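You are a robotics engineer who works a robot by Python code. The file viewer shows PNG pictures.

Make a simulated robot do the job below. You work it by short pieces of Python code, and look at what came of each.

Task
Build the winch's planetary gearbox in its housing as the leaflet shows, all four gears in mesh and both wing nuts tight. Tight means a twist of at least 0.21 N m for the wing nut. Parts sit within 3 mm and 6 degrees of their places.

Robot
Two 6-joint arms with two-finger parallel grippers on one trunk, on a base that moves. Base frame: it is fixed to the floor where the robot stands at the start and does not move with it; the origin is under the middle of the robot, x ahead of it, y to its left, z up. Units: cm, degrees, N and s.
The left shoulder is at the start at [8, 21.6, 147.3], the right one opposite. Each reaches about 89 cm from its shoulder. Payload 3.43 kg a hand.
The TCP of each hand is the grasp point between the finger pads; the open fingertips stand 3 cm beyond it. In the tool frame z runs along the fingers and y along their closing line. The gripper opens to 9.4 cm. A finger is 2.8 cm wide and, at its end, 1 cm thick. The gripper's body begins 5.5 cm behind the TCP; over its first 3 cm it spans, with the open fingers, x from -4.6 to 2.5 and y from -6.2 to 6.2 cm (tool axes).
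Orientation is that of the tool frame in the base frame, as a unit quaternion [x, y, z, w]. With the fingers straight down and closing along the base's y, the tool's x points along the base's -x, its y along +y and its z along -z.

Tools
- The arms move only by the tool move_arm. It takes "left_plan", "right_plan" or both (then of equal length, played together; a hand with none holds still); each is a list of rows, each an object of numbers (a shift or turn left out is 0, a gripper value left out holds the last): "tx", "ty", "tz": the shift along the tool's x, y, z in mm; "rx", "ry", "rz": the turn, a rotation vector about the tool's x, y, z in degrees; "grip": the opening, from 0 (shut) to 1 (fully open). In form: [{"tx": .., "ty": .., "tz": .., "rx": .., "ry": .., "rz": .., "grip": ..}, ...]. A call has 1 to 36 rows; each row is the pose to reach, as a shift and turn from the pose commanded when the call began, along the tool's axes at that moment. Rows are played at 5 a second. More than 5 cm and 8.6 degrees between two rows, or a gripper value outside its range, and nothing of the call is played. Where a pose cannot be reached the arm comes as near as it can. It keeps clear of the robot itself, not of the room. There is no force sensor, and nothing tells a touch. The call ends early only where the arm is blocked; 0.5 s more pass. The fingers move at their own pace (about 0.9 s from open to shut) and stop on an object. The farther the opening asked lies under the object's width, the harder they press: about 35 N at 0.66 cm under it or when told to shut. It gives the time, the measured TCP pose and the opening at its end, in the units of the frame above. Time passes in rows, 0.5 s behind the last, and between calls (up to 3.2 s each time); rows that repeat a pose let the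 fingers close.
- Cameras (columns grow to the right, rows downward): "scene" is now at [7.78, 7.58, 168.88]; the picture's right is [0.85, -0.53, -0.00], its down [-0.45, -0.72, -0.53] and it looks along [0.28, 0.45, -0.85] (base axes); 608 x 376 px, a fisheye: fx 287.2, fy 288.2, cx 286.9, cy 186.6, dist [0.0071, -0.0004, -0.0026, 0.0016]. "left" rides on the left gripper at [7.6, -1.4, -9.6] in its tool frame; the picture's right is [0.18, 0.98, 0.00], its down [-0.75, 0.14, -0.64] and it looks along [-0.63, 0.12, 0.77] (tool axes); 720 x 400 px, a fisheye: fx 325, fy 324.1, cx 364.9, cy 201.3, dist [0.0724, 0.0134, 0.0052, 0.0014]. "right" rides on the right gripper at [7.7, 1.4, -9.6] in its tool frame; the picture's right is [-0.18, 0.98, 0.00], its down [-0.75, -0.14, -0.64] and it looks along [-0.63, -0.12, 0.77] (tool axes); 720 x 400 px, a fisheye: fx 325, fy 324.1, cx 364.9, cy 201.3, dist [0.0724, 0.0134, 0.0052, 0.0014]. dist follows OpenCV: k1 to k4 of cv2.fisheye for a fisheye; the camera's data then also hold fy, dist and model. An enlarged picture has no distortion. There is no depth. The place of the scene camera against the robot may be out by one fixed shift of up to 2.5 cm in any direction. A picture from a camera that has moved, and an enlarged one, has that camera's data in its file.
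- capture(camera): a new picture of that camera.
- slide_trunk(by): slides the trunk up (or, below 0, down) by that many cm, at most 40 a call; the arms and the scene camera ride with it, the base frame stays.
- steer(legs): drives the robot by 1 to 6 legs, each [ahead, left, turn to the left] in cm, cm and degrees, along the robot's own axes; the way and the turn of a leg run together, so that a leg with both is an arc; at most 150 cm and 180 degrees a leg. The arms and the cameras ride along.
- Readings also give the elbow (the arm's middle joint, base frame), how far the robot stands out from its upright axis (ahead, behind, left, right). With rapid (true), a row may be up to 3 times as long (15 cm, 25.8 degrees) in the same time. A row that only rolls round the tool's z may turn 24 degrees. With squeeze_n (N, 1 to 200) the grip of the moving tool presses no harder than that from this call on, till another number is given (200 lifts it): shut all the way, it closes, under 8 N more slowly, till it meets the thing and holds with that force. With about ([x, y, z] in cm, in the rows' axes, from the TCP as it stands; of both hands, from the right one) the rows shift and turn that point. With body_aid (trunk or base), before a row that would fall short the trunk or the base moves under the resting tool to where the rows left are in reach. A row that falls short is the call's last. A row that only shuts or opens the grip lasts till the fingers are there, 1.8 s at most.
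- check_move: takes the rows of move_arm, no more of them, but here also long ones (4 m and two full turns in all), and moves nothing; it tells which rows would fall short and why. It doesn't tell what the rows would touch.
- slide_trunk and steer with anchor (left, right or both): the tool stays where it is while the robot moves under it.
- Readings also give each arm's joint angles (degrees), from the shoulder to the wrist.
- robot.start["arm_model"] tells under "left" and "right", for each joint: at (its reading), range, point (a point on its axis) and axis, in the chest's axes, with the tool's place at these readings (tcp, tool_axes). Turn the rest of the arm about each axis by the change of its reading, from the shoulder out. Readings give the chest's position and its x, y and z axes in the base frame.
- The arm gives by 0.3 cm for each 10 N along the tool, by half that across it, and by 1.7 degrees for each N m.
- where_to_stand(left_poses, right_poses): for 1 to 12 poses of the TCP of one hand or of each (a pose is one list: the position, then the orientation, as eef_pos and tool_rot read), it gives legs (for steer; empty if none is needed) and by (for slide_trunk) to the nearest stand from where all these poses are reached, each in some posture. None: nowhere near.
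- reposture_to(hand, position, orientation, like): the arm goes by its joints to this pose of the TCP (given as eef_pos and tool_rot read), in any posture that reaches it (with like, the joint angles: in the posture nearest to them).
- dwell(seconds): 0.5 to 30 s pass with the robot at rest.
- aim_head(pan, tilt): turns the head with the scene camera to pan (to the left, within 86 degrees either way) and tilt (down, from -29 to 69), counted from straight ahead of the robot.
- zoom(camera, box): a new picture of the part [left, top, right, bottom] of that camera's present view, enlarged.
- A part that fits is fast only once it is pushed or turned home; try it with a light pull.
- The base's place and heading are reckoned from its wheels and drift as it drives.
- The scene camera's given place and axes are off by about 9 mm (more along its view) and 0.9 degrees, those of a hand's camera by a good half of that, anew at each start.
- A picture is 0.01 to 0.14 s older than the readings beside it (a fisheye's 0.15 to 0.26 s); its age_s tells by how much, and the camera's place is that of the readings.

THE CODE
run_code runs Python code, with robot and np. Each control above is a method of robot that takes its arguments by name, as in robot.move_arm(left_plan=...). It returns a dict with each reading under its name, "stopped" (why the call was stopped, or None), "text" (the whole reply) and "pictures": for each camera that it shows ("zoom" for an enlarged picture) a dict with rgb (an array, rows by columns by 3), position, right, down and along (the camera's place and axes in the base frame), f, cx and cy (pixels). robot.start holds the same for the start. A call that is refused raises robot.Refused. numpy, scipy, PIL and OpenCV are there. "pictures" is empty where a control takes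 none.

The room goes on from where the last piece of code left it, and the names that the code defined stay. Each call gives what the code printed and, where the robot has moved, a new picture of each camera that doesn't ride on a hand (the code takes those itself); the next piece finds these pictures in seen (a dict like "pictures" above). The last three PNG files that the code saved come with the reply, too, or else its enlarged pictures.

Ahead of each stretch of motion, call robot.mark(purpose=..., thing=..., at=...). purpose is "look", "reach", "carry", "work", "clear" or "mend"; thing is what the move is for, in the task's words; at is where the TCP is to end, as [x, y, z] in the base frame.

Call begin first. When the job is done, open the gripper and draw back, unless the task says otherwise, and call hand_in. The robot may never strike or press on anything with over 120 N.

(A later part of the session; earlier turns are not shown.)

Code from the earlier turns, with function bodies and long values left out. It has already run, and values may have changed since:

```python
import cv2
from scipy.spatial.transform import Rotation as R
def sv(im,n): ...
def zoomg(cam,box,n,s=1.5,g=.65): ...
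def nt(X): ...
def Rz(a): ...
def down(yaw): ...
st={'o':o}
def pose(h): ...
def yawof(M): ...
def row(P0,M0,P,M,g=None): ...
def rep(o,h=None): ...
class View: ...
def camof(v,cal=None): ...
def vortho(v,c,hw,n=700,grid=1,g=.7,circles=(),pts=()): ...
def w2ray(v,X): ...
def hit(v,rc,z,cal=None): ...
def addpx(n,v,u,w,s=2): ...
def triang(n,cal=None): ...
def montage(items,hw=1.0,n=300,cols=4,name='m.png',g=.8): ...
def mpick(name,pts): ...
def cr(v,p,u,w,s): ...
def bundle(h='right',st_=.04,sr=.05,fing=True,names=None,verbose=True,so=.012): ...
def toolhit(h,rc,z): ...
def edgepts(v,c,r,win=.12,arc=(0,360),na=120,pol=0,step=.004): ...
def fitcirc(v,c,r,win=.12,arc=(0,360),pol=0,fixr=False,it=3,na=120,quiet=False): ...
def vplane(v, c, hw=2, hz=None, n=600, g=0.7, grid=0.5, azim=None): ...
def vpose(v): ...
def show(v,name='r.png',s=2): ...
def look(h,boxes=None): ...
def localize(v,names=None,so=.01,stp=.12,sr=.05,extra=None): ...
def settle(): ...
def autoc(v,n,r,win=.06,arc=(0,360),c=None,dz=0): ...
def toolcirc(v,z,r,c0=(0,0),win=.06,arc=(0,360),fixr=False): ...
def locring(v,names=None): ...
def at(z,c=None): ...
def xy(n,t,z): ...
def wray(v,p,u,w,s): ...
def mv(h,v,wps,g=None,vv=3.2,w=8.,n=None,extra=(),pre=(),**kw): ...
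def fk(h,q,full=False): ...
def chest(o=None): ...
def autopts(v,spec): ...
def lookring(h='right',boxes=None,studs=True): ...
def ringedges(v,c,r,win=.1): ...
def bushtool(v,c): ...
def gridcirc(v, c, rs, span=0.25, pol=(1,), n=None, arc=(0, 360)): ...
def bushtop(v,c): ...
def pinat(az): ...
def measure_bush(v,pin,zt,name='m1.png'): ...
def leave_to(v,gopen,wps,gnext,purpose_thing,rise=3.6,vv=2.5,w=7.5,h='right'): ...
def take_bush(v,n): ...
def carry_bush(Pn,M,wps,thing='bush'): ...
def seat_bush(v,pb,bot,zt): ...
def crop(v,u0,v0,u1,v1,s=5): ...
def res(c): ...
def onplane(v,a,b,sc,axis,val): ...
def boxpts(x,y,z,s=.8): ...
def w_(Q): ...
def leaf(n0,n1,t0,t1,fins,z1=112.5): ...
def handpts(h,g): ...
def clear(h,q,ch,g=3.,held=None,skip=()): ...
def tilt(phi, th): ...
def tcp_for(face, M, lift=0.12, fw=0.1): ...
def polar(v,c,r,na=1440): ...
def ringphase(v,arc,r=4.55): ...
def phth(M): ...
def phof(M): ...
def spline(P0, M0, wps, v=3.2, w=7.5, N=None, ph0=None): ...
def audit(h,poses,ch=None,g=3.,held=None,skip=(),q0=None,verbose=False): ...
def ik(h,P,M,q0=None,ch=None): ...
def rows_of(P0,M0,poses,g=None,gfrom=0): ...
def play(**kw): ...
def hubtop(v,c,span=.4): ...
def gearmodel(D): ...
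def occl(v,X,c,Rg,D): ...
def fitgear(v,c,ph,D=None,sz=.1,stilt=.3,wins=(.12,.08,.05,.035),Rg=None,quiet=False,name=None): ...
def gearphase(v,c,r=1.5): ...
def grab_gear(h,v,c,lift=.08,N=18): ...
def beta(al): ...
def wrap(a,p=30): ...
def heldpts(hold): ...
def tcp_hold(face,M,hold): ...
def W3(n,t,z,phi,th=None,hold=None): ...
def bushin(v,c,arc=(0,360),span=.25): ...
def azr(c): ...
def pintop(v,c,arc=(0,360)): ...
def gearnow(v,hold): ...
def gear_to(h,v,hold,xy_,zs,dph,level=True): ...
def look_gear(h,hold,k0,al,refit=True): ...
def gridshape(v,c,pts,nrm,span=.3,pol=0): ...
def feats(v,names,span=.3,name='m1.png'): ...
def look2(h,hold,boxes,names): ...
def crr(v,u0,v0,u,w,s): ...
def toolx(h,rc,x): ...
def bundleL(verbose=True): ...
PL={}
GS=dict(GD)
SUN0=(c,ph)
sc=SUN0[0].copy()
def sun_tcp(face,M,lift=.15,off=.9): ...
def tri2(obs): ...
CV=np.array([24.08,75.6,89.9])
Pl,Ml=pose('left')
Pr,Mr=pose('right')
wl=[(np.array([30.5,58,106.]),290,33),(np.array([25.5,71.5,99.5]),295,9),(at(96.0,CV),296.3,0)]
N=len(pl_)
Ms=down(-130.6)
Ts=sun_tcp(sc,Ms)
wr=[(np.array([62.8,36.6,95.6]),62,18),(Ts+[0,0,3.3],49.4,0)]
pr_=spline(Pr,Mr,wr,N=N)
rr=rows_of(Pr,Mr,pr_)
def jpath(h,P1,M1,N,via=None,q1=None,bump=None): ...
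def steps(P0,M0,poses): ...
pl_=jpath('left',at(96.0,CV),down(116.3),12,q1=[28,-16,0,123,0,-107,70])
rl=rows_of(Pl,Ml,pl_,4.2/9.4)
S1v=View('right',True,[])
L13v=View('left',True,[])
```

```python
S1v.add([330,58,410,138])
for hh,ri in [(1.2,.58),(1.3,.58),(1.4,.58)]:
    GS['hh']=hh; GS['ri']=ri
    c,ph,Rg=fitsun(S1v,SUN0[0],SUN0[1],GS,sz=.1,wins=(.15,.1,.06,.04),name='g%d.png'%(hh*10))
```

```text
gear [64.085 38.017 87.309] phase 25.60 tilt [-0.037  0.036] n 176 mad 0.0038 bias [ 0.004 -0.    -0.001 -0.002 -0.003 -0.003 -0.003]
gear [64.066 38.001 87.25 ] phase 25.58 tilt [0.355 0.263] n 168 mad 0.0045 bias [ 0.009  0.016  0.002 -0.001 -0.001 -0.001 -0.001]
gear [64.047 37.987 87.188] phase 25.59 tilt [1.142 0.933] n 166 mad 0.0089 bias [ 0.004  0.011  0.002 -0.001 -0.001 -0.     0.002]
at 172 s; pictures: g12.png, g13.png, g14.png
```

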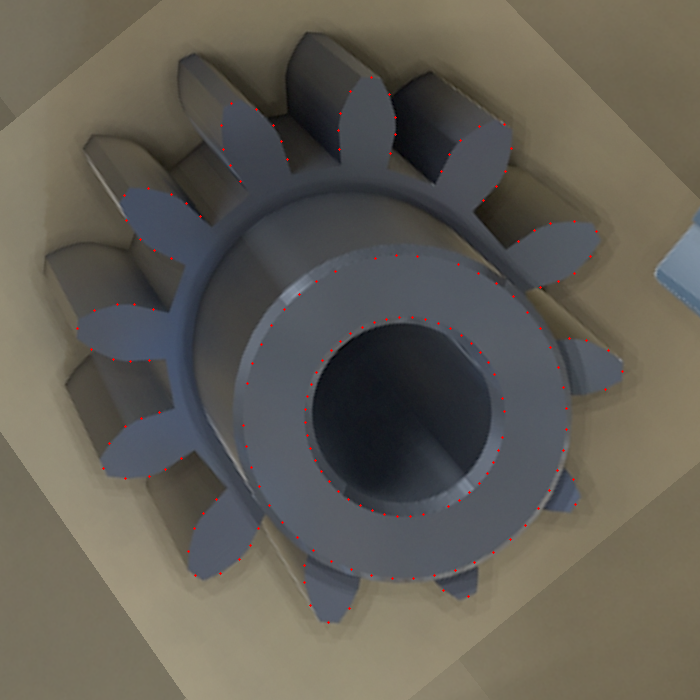

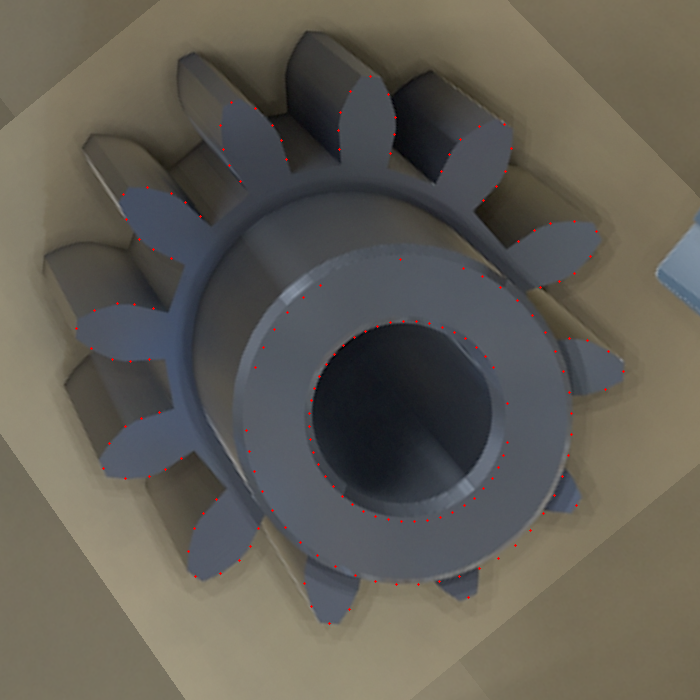

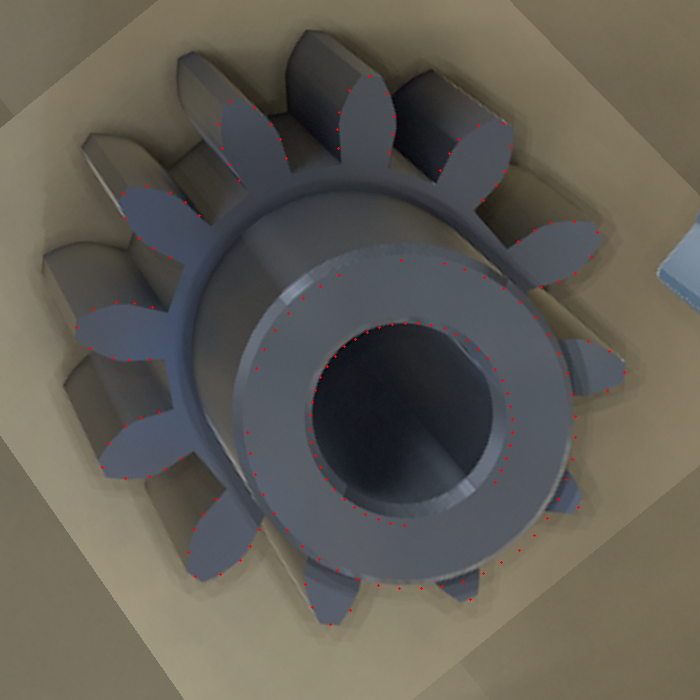

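```python
GS['hh']=1.2
c,ph,Rg=fitsun(S1v,np.array([64.1,38.03,87.34]),25.6,GS,sz=.04,wins=(.06,.04,.03)); SUN1=(c,ph)
P,M=vpose(S1v); print(P,yawof(M),S1v.tcp[0])
Ms=down(-130.6); Ts=sun_tcp(c,Ms,lift=.2); print(Ts)
robot.mark(purpose='reach',thing='sun gear',at=list(map(float,Ts)))
rows=[row(P,M,Ts+[0,0,z],Ms) for z in (2.4,1.0,.25,0)]
play(right_plan=rows); settle()
S2v=View('right',False,[[310,80,430,200]])
c2,ph2,Rg2=fitsun(S2v,c,ph,GS,sz=.1,wins=(.15,.1,.06,.04),name='g.png')
P,M=vpose(S2v); print('in tool',M.T@(c2-P))
```

```text
gear [64.085 38.017 87.308] phase 25.60 tilt [-0.024  0.066] n 176 mad 0.0031 bias [ 0.003 -0.001 -0.002 -0.003 -0.003 -0.003 -0.003]
[63.484 37.402 93.787] -130.42422478683937 [63.6  37.39 93.79]
[63.499 37.333 90.588]
right [63.57 37.37 90.78] yaw -130.46 z-axis [-0.15  0.06] grip 3.01 j [-7.5, 21.0, 0.0, 70.2, 0.2, -91.3, 156.1]
t 173.0 stopped None chest z 146.77
gear [64.099 38.068 87.504] phase 25.63 tilt [0.067 0.095] n 154 mad 0.0035 bias [ 0.004  0.001 -0.001 -0.001 -0.001 -0.003 -0.004]
in tool [ 0.935 -0.021  3.294]
at 174 s; pictures: scene, g.png
```

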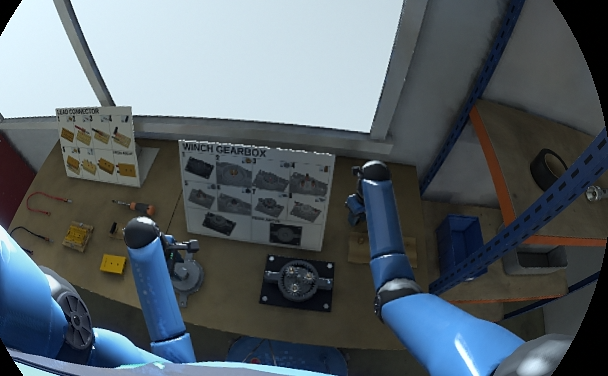

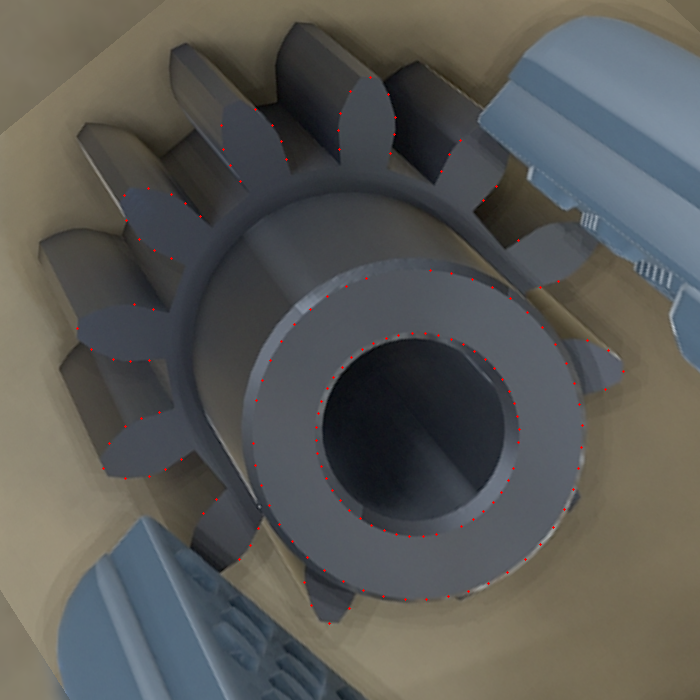

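```python
o=robot.move_arm(right_plan=[dict(grip=0.)],squeeze_n=18); rep(o,'right')
assert 1.8<o['right_grip_width']<2.1
robot.mark(purpose='carry',thing='sun gear',at=list(map(float,sun_tcp(at(89.8),down(-54.5)))))
P,M=pose('right')
play(right_plan=[row(P,M,P+[0,0,z],M) for z in (.3,1.0,2.0)]); settle()
S3v=View('right',False,[[310,80,430,200]])
P,M=vpose(S3v); c3,ph3,Rg3=fitsun(S3v,P+M@np.array([.935,0,3.29]),25.6,GS,sz=.05,stilt=1,wins=(.1,.06,.04,.03),name='g.png')
HS=(M.T@(c3-P),M.T@Rg3); print(HS, 'rel phase',(ph3-yawof(M))%30)
```

```text
right [63.59 37.29 90.68] yaw -130.46 z-axis [-0.15  0.06] grip 1.95 j [-7.5, 21.1, 0.0, 70.2, 0.2, -91.4, 156.1]
t 174.6 stopped None chest z 146.77
right [63.53 37.32 92.65] yaw -130.46 z-axis [-0.15  0.06] grip 1.95 j [-7.5, 20.7, 0.0, 74.2, 0.2, -95.0, 156.1]
t 175.6 stopped None chest z 146.77
gear [64.151 38.006 89.325] phase 25.51 tilt [0.007 0.022] n 113 mad 0.0033 bias [ 0.003 -0.    -0.002 -0.003 -0.003 -0.003 -0.003]
(array([0.925, 0.014, 3.325]), array([[ 0.913,  0.409, -0.001],
       [ 0.409, -0.913, -0.003],
       [-0.002,  0.002, -1.   ]])) rel phase 5.883575237202592
at 176 s; pictures: scene, g.png
```

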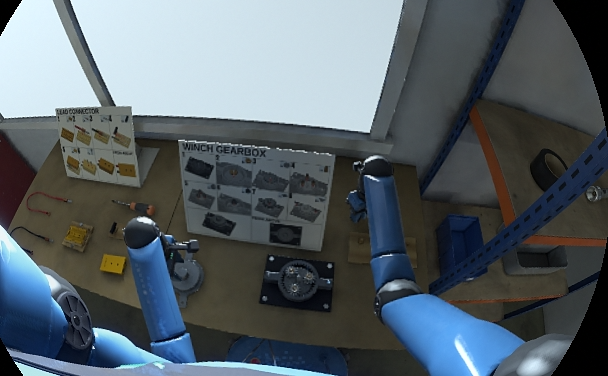

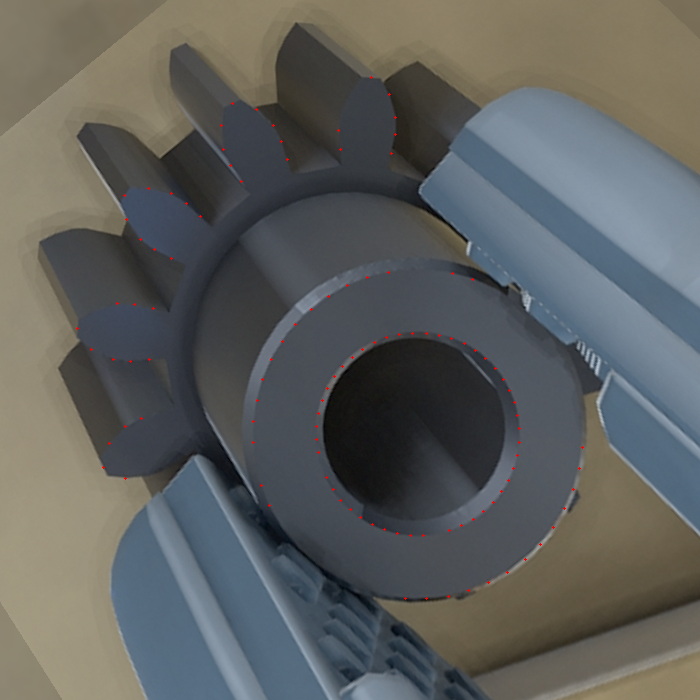

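```python
P,M=vpose(S3v); Mp=down(-54.2); Tp=tcp_hold(at(93.1+1.5),Mp,HS); print(Tp,nt(Tp))
wr=[(xy(68,14.6,96.3),50,0),(xy(60,16.5,98.3),62,0),(xy(53.5,23.5,98.6),100,0),(Tp,125.8,0)]
pr_=spline(P,M,wr,v=3.2,w=7); audit('right',pr_,g=2.,held=heldpts(HS),skip=('sun',),verbose=True); print(steps(P,M,pr_))
rr=rows_of(P,M,pr_); print(robot.check_move(right_plan=rr)['text'])
```

```text
[38.653 44.697 97.925] [51.099 29.677 97.925]
0 [71.123 14.476 93.905] [ -7.  19.   0.  79.   0. -98. 156.] {'board': 1.4, 'table': 3.2}
1 [68.708 14.507 95.931] [  -8.   15.    0.   88.    0. -103.  156.] {'board': 2.7}
2 [65.873 14.999 97.074] [  -9.   11.    0.   96.    0. -107.  156.] {'leaf': 3.2, 'board': 3.8}
3 [62.587 15.757 97.915] [ -11.    6.    0.  103.    0. -110.  152.] {'leaf': 2.8}
4 [59.942 16.52  98.303] [ -13.    3.    0.  109.    0. -111.  149.] {}
5 [58.185 17.389 98.404] [ -15.    0.    0.  111.    0. -112.  145.] {}
6 [56.811 18.538 98.483] [ -17.   -1.    0.  113.    0. -112.  141.] {}
7 [55.713 19.881 98.541] [ -20.   -2.    0.  114.    0. -112.  136.] {}
8 [54.788 21.328 98.579] [ -23.   -3.    0.  115.    0. -112.  132.] {'housing': 3.2}
9 [53.933 22.793 98.598] [ -26.   -3.    0.  115.    0. -112.  127.] {'housing': 2.7}
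10 [53.073 24.224 98.583] [ -29.   -3.    0.  116.    0. -112.  123.] {'housing': 2.7}
11 [52.327 25.783 98.461] [ -32.   -3.    0.  115.    0. -112.  120.] {'housing': 2.1}
12 [51.71  27.465 98.252] [ -35.   -3.    0.  114.    0. -112.  116.] {'housing': 0.8}
13 [51.276 28.96  98.034] [ -37.   -2.    0.  113.    0. -111.  113.] {'housing': 0.7}
14 [51.099 29.677 97.925] [ -39.   -2.    0.  113.    0. -111.  111.] {'housing': 1.2}
right 15 rows; near: {'leaf': (2.8, 3), 'board': (1.4, 0), 'housing': (0.7, 13), 'table': (3.2, 0)} bad [] max dq [3. 5. 0. 9. 0. 5. 4.] end [ -39.   -2.    0.  113.    0. -111.  111.]
(array([1.7, 3.2, 3.1, 3.5, 2.8, 2. , 1.8, 1.7, 1.7, 1.7, 1.7, 1.7, 1.8, 1.6, 0.7]), array([0. , 0.2, 1.6, 4.9, 5.7, 5.8, 6.7, 7.2, 7.4, 7.3, 6.9, 6.9, 6.9, 5.8, 2.8]))
every row is in reach
at 176 s; pictures: scene
```

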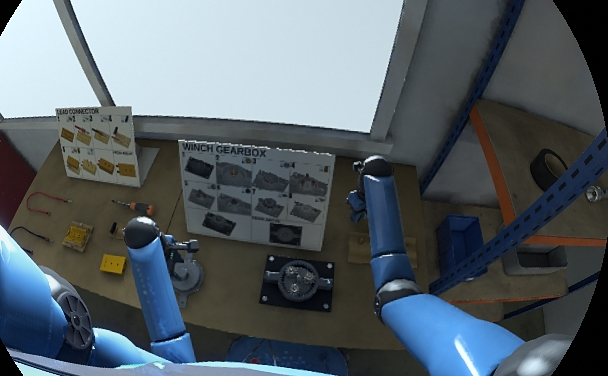

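```python
Tp=tcp_hold(at(93.25+1.5),Mp,HS)
wr=[(xy(68,13.9,96.3),49.5,0),(xy(59.5,15.5,98.4),62,0),(xy(53.3,23.2,98.8),100,0),(Tp,125.8,0)]
pr_=spline(P,M,wr,v=3.2,w=7); audit('right',pr_,g=2.,held=heldpts(HS),skip=('sun',))
play(right_plan=rows_of(P,M,pr_)); settle()
S4v=View('right',True,[]); show(S4v,'r.png')
zoomg('right',[240,20,500,220],'z.png')
```

```text
right 15 rows; near: {'leaf': (3.6, 3), 'board': (1.4, 0), 'housing': (0.9, 13), 'table': (3.2, 0)} bad [] max dq [3. 5. 0. 9. 0. 5. 4.] end [ -39.   -1.    0.  113.    0. -111.  111.]
right [38.76 44.94 98.11] yaw -54.26 z-axis [0.1 0.2] grip 1.95 j [-38.7, -1.0, 0.0, 112.5, 0.1, -111.3, 111.1]
t 179.4 stopped None chest z 146.77
at 180 s; pictures: scene, r.png, z.png
```

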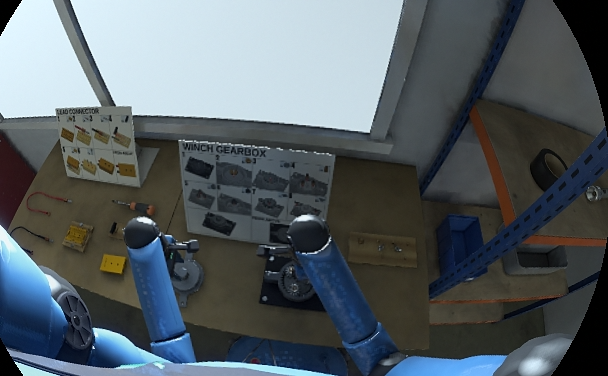

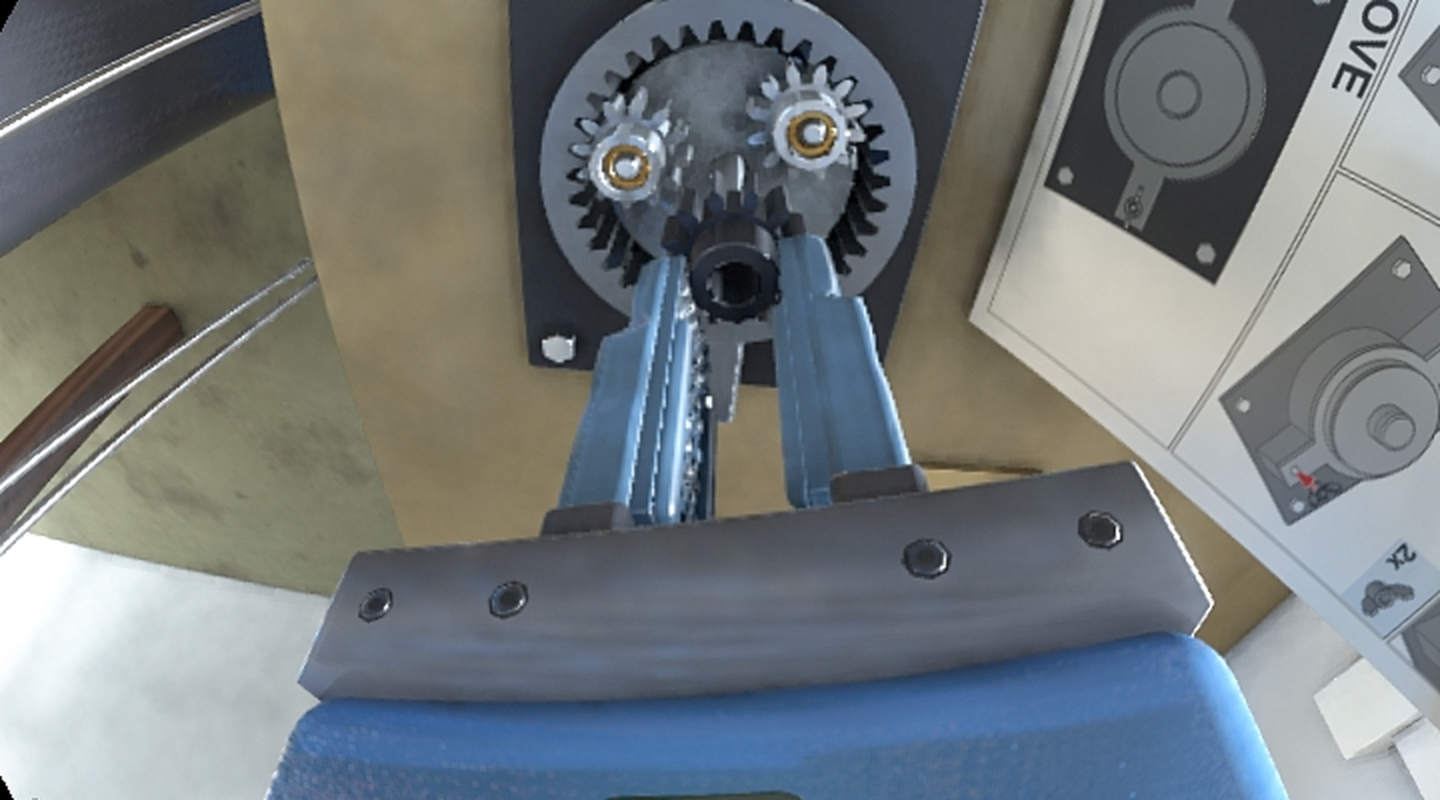

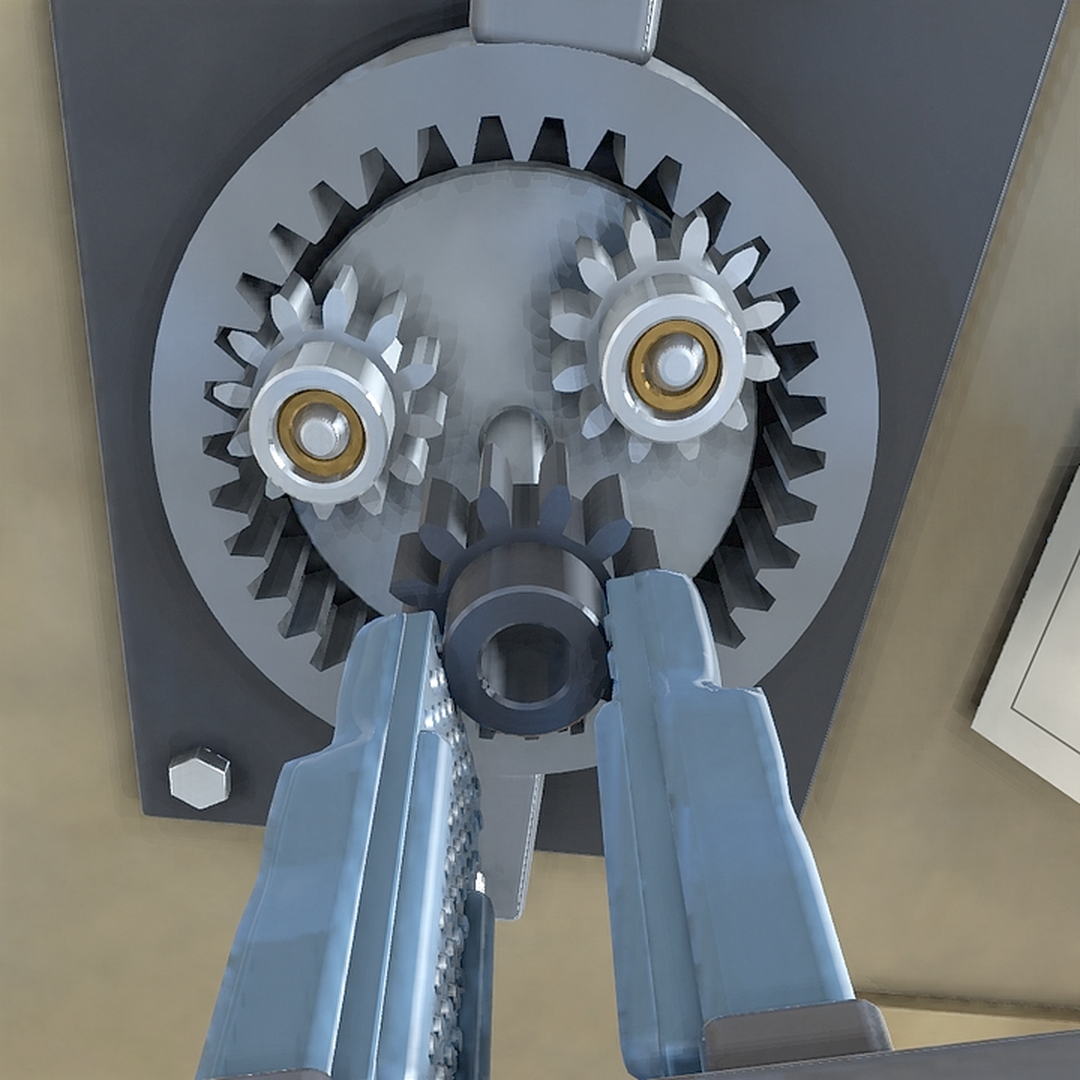

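```python
RB2=[[255,0,365,110],[355,0,465,110],[255,80,365,190],[365,70,475,180],[280,40,350,110],[370,30,440,100],[320,80,420,180]]
S4v=View('right',False,RB2); feats(S4v,['boltC']); locring(S4v,['boltC'])
for nm in 'BC':
    c,ph,Rg=fitgear(S4v,PL[nm][0],PL[nm][1],wins=(.08,.05,.04,.03),sz=.1,name='g%s.png'%nm); a=azr(c)[0]; print(nm,azr(c),'sun wanted',round((2*a-ph+15)%30,2)); PL[nm+'2']=(c,ph)
c,ph,Rg=gearnow(S4v,HS); print('held',c,c-at(c[2]),ph,np.degrees(Rg[:2,2]))
c3,ph3,Rg3=fitsun(S4v,c,None,GS,Rg=Rg,sz=.03,stilt=1,wins=(.05,.04,.03))
```

```text
boltC [ 0.03 -0.12  0.  ] 4.4
loc d [-0.045  0.041 -0.033  0.054 -0.017  0.009] sd [0.016 0.015 0.009] cost 3.7 TCP [38.745 44.917 98.105] yaw -54.27 tilt [0.073 0.218] reading [38.78 44.92 98.11]
ring pts 151
[20 20 11  9  3 19 20 20 12  3  5  9]
gear [35.146 45.238 89.853] phase 15.77 tilt [ 0.109 -0.057] n 173 mad 0.0028 bias [ 0.003 -0.    -0.    -0.003 -0.003 -0.003 -0.003]
B (-175.84, 2.986) sun wanted 7.55
gear [39.299 48.184 89.839] phase 13.38 tilt [-0.09  -0.014] n 180 mad 0.0022 bias [-0.001 -0.004 -0.001 -0.    -0.002 -0.002 -0.001]
C (66.7, 2.971) sun wanted 15.02
held [38.22  45.688 94.782] [0.097 0.233 0.   ] 11.614464182370725 [-0.187 -0.337]
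gear [38.222 45.689 94.793] phase 11.66 tilt [-0.327 -0.165] n 117 mad 0.0033 bias [-0.    -0.001 -0.    -0.004 -0.002 -0.004 -0.002]
at 180 s; pictures: m1.png, gB.png, gC.png
```

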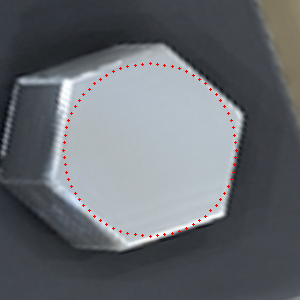

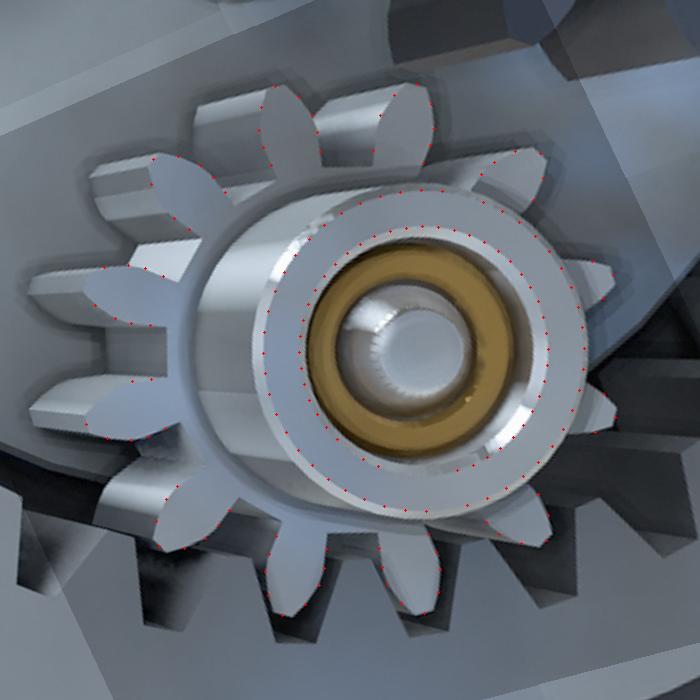

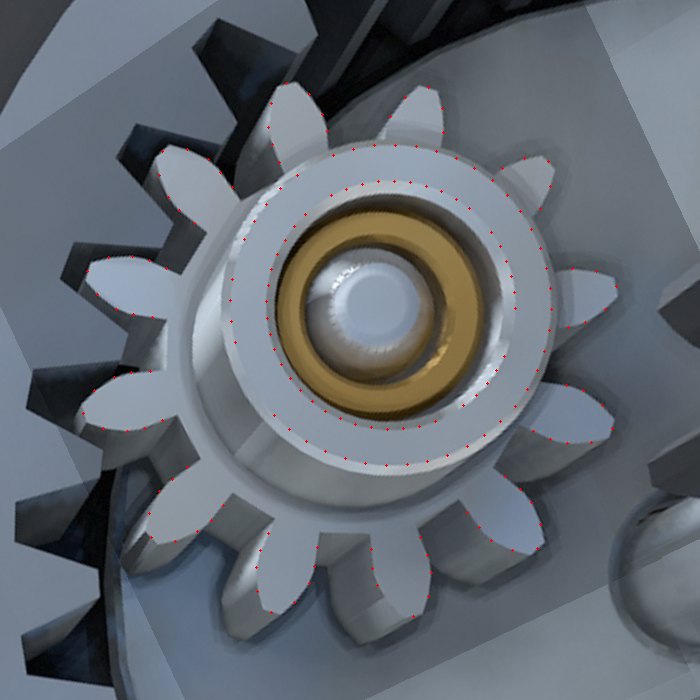

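```python
def sun_M(v,phase,tiltv=(0,0)):
    P,M=vpose(v); c,ph,Rg=gearnow(v,HS); nz=np.r_[np.radians(tiltv),1.]; nz/=np.linalg.norm(nz)
    return Rz(wrap(phase-ph))@R.from_rotvec(np.cross(Rg[:,2],nz)).as_matrix()@M
def sun_rows(v,L):
    P,M=vpose(v); rows=[]
    for z,phase,tv in L:
        M2=sun_M(v,phase,tv); rows.append(row(P,M,tcp_hold(at(z+1.5),M2,HS),M2))
    return rows
P,M=vpose(S4v); HS=(M.T@(c3-P),M.T@Rg3)
play(right_plan=sun_rows(S4v,[(93.1,12.5,(0,0)),(92.8,13.2,(0,0)),(92.45,13.3,(0,0)),(92.0,13.3,(0,0)),(91.2,13.3,(0,0)),(90.5,13.3,(0,0)),(90.15,13.3,(0,0))])); settle()
RB3=[[230,0,360,130],[360,0,490,130],[230,100,360,230],[370,90,500,220],[270,50,350,130],[380,30,460,110],[320,80,420,180]]
def looksun():
    v=View('right',False,RB3); feats(v,['boltC']); locring(v,['boltC'])
    c,ph,Rg=gearnow(v,HS); c3,ph3,Rg3=fitsun(v,c,None,GS,Rg=Rg,sz=.05,stilt=1,wins=(.07,.05,.04,.03),quiet=True)
    print('sun off',c3-at(c3[2]),'bottom %.2f'%(c3[2]-1.5),'phase %.2f'%ph3,'tilt',np.degrees(Rg3[:2,2]),'slip',c3-c,wrap(ph3-ph))
    zoomg('right',[260,20,480,200],'z.png')
    return v
S5v=looksun()
```

```text
right [38.7  44.63 94.95] yaw -52.98 z-axis [0.2  0.41] grip 1.95 j [-38.5, -2.6, 0.0, 108.5, 0.1, -105.6, 109.6]
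t 181.7 stopped None chest z 146.7
  boltC [ 0.045 -0.08   0.   ] 4.91
loc d [-0.072  0.11   0.089  0.053 -0.038  0.021] sd [0.014 0.012 0.009] cost 5.2 TCP [38.662 44.702 94.984] yaw -52.85 tilt [0.126 0.353] reading [38.7  44.63 94.94]
ring pts 153
[20 20 15 16  7 19 20 20  5  0  2  9]
sun off [-0.007  0.024  0.   ] bottom 90.18 phase 12.71 tilt [ 0.089 -0.971] slip [-0.007  0.01   0.003] -0.36619364603389215
at 182 s; pictures: scene, m1.png, z.png
```

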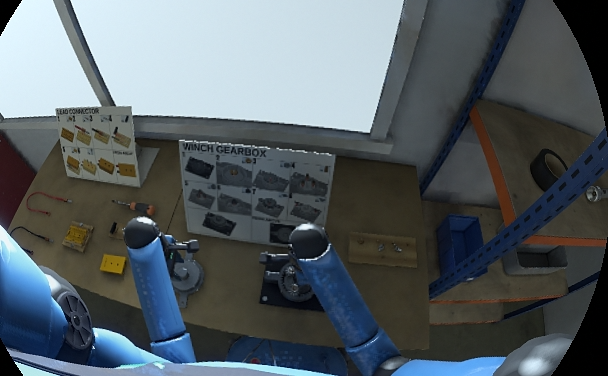

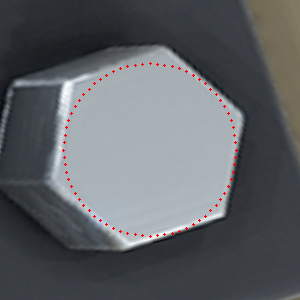

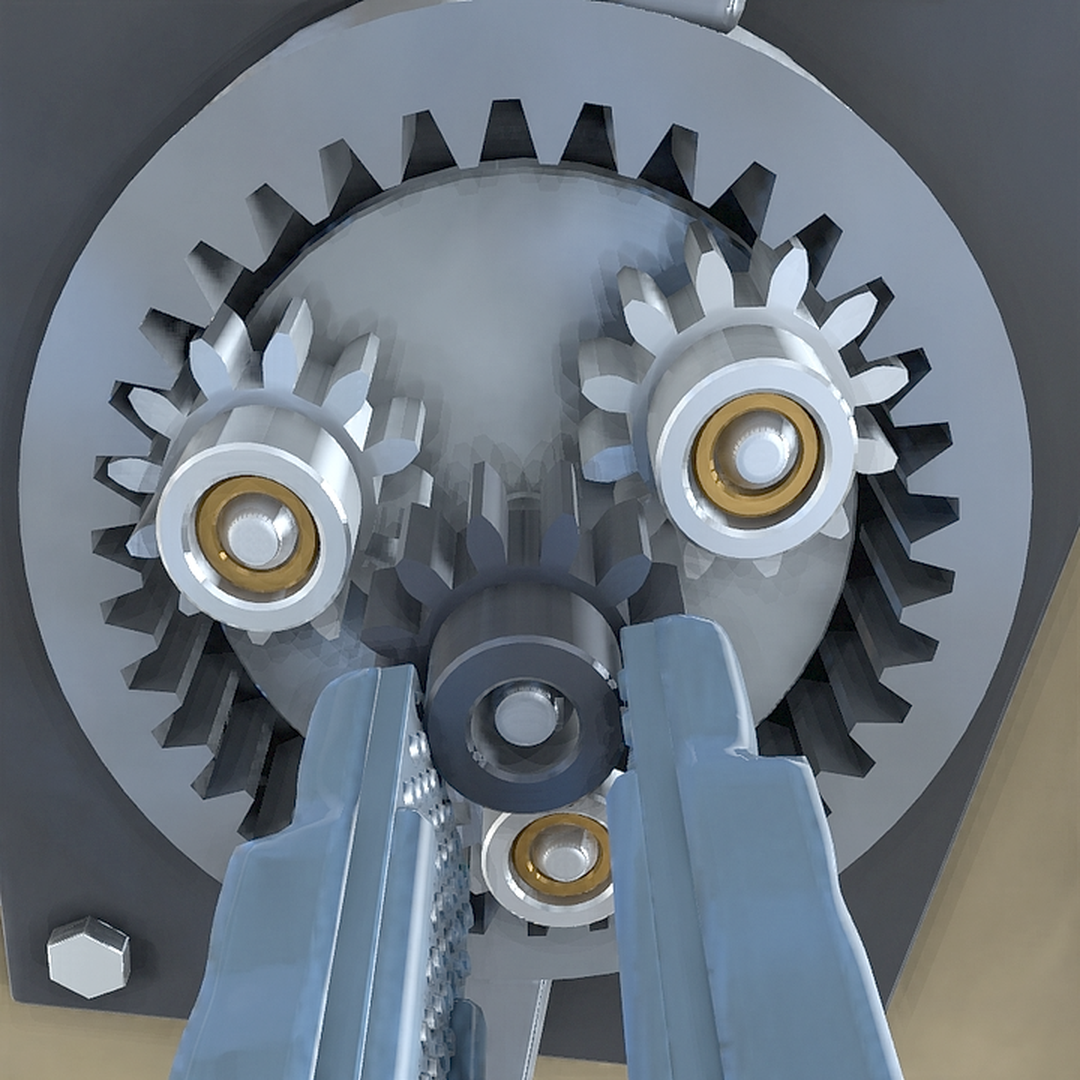

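```python
robot.mark(purpose='work',thing='sun gear',at=list(map(float,tcp_hold(at(89.6+1.5),pose('right')[1],HS))))
tv=(.7,0.1)
play(right_plan=sun_rows(S5v,[(89.95,13.7,tv),(89.76,13.7,tv),(89.68,13.3,tv),(89.66,11.5,tv),(89.64,9.5,tv),(89.62,7.5,tv),(89.6,6.5,tv)])); settle()
S6v=looksun()
for nm in 'BC':
    c,ph,Rg=fitgear(S6v,PL[nm+'2'][0],PL[nm+'2'][1],wins=(.1,.06,.04,.03),sz=.1); a=azr(c)[0]; print(nm,azr(c),'sun wanted',round((2*a-ph+15)%30,2)); PL[nm+'3']=(c,ph)
```

```text
right [38.62 44.82 94.27] yaw -59.49 z-axis [-1.   -0.36] grip 1.95 j [-38.2, -2.2, 0.0, 107.0, 0.7, -105.5, 116.0]
t 183.9 stopped None chest z 146.7
  boltC [-0.03  -0.145  0.   ] 4.24
loc d [-0.038  0.029 -0.091  0.033 -0.039  0.096] sd [0.014 0.011 0.008] cost 8.1 TCP [38.62  44.683 94.38 ] yaw -59.44 tilt [-0.925 -0.258] reading [38.62 44.82 94.27]
ring pts 148
[20 20 12 12 10 20 20 20  1  0  0 13]
sun off [-0.017  0.018  0.   ] bottom 89.55 phase 6.04 tilt [ 1.152 -0.279] slip [-0.004  0.001 -0.02 ] -0.4543132664671248
gear [35.157 45.245 89.837] phase 15.72 tilt [ 0.084 -0.037] n 147 mad 0.0031 bias [ 0.011  0.002 -0.003 -0.003 -0.003 -0.003 -0.003]
B (-175.95, 2.974) sun wanted 7.38
gear [39.338 48.187 89.826] phase 14.00 tilt [-0.004 -0.016] n 174 mad 0.0025 bias [-0.    -0.002 -0.001 -0.003 -0.003 -0.001 -0.002]
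C (66.04, 2.989) sun wanted 13.08
at 184 s; pictures: scene, m1.png, z.png
```

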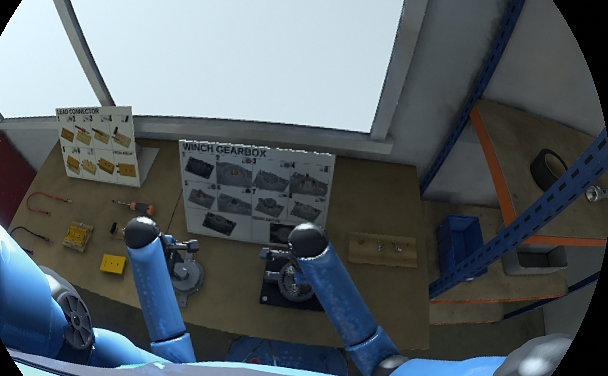

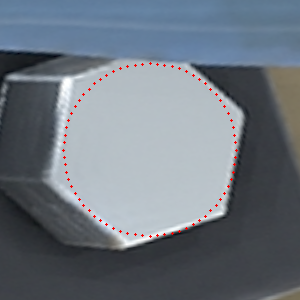

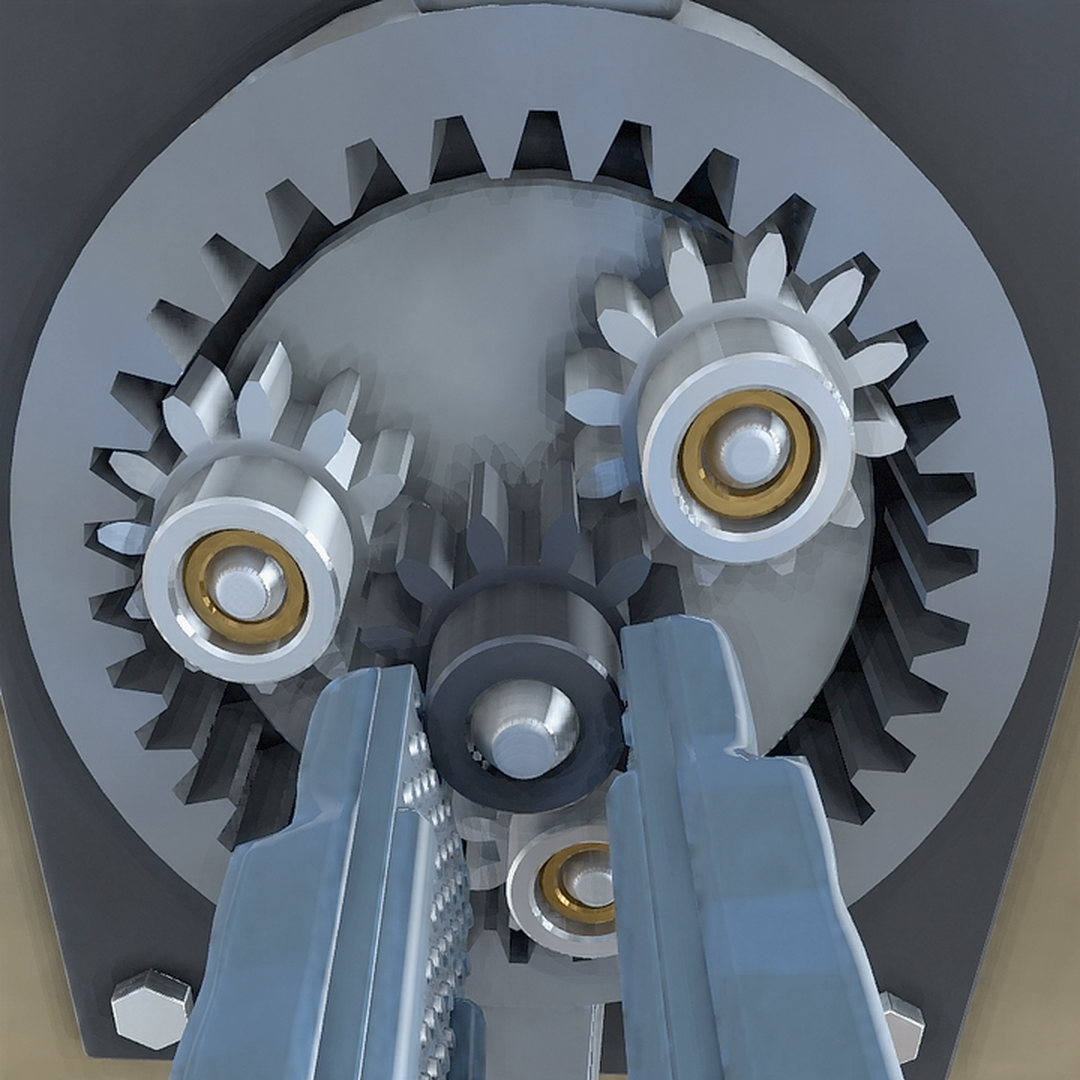

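```python
a=zoomg('right',[370,80,420,130],'z1.png',1.1,.5)
a=zoomg('right',[315,95,365,145],'z2.png',1.1,.5)
```

```text
at 184 s; pictures: z1.png, z2.png
```

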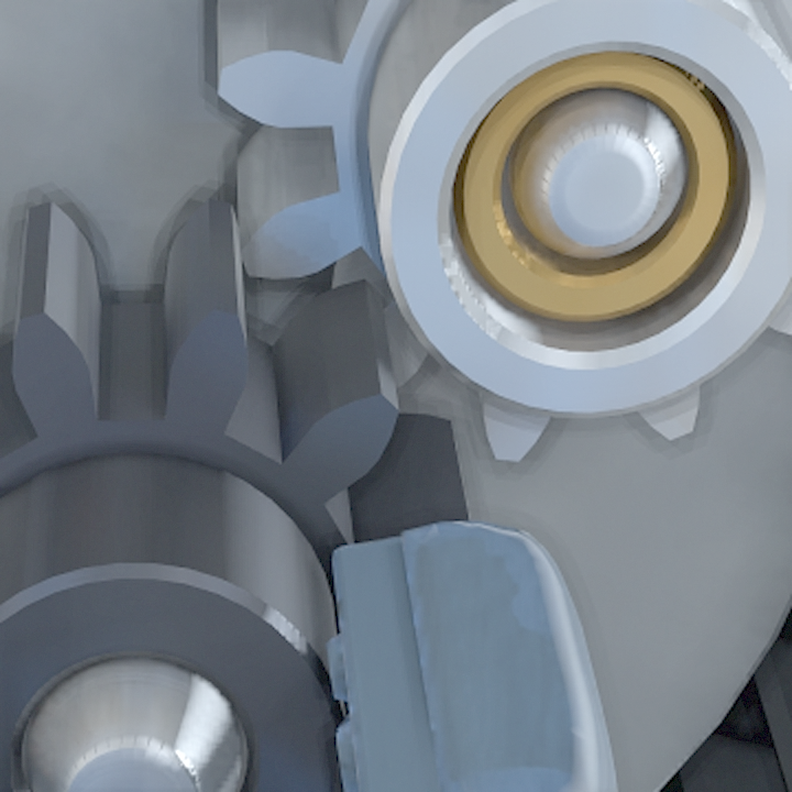

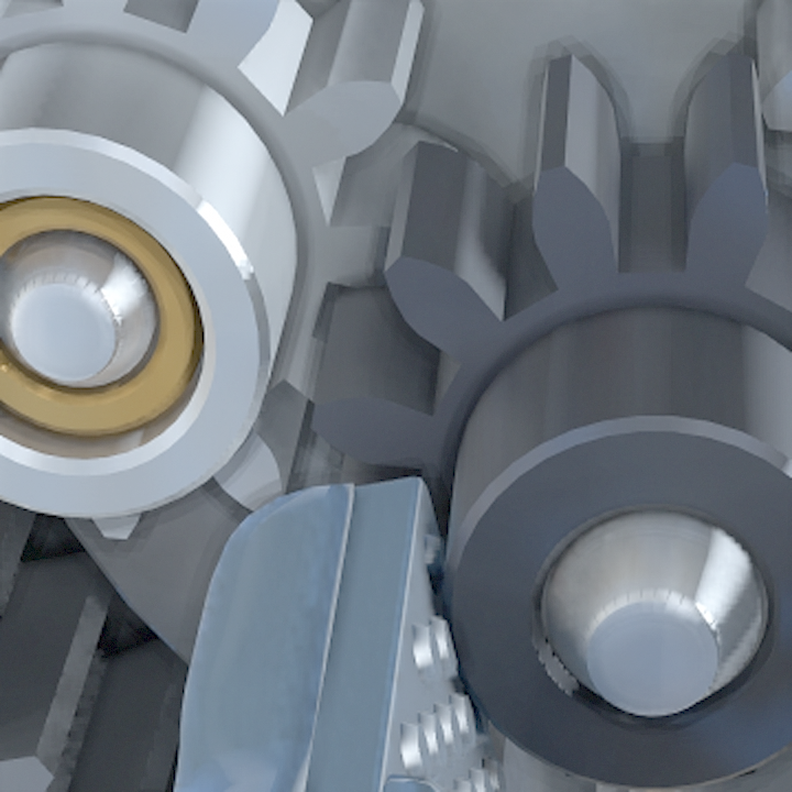

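```python
def outline(ph=0):
    rr_=np.array([1.17,1.25,1.37,1.48,1.62,1.72]); ww=np.array([.14,.161,.178,.174,.121,.05]); pts=[]
    for k in range(12):
        Rk=Rz(ph+30*k); L=[[r_,-w,0] for r_,w in zip(rr_,ww)]+[[r_,w,0] for r_,w in zip(rr_[::-1],ww[::-1])]
        pts+= [Rk@np.array(p) for p in L]
    return np.array(pts)
def drawpoly(im,v,c,hw,X,col):
    C,_=camof(v); n=im.shape[0]; Q=C+(X-C)*((c[2]-C[2])/(X[:,2:]-C[2])); u=np.stack([(c[1]+hw-Q[:,1]),(c[0]+hw-Q[:,0])],1)/(2*hw)*n-.5
    cv2.polylines(im,[np.round(u*8).astype(np.int32)],True,col,1,cv2.LINE_AA,3)
c,ph,Rg=gearnow(S6v,HS); c6,ph6,Rg6=fitsun(S6v,c,None,GS,Rg=Rg,sz=.05,stilt=1,wins=(.07,.05,.04,.03),quiet=True)
S6v.add([370,80,420,130]); S6v.add([315,95,365,145]); S6v.add([340,80,400,130])
cc=at(89.83)+[0,1,0]; im=vortho(S6v,cc,2.6,1200,0,.5)
for h_,col in [(1.2,(255,0,0)),(1.5,(255,255,0))]: drawpoly(im,S6v,cc,2.6,c6+(outline()-[0,0,h_])@Rg6.T,col)
for nm in 'BC': drawpoly(im,S6v,cc,2.6,PL[nm+'3'][0]+outline(PL[nm+'3'][1]),(0,255,0))
sv(im,'o1.png')
```

```text
at 184 s; pictures: o1.png
```

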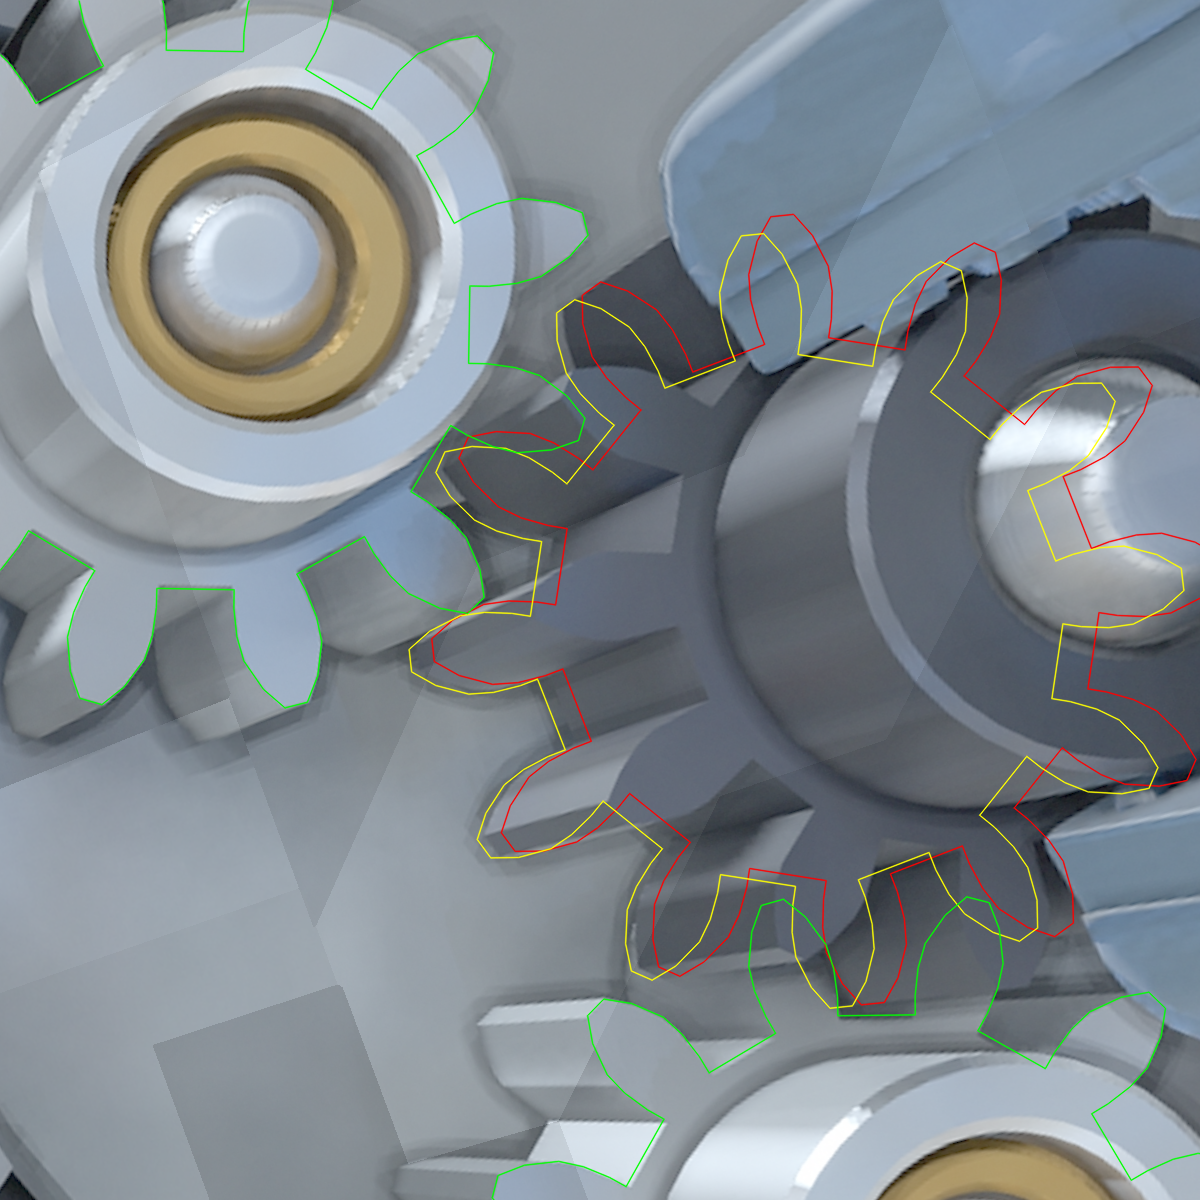

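```python
tv=(0.1,0.1)
play(right_plan=sun_rows(S6v,[(89.52,9.0,(.4,.1)),(89.42,10.6,tv),(89.3,10.8,tv),(89.2,10.8,tv)])); settle()
S7v=looksun()
for nm in 'BC':
    c,ph,Rg=fitgear(S7v,PL[nm+'3'][0],PL[nm+'3'][1],wins=(.1,.06,.04,.03),sz=.1); a=azr(c)[0]; print(nm,azr(c),'sun wanted',round((2*a-ph+15)%30,2)); PL[nm+'4']=(c,ph)
```

```text
right [38.56 44.59 93.98] yaw -55.54 z-axis [-0.46  0.11] grip 1.95 j [-38.2, -2.5, 0.0, 106.6, 0.6, -104.3, 111.9]
t 185.4 stopped None chest z 146.7
  boltC [ 0.01  -0.175  0.   ] 4.48
loc d [-0.025  0.156  0.052  0.075 -0.043 -0.003] sd [0.013 0.011 0.008] cost 6.5 TCP [38.66  44.701 94.   ] yaw -55.33 tilt [-0.537  0.102] reading [38.56 44.59 93.98]
ring pts 147
[19 20 12 18  2 19 21 20  4  0  1 11]
sun off [-0.014  0.023  0.   ] bottom 89.18 phase 10.10 tilt [ 0.765 -0.592] slip [-0.006  0.002 -0.015] -0.4949298901402841
gear [35.152 45.244 89.834] phase 15.79 tilt [-0.01   0.011] n 148 mad 0.0030 bias [ 0.004  0.003 -0.002 -0.    -0.002 -0.003 -0.001]
B (-175.93, 2.979) sun wanted 7.35
gear [39.334 48.184 89.808] phase 14.09 tilt [-0.075  0.078] n 171 mad 0.0029 bias [-0.001 -0.003 -0.001 -0.003 -0.003 -0.003 -0.003]
C (66.08, 2.985) sun wanted 13.07
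at 186 s; pictures: scene, m1.png, z.png
```

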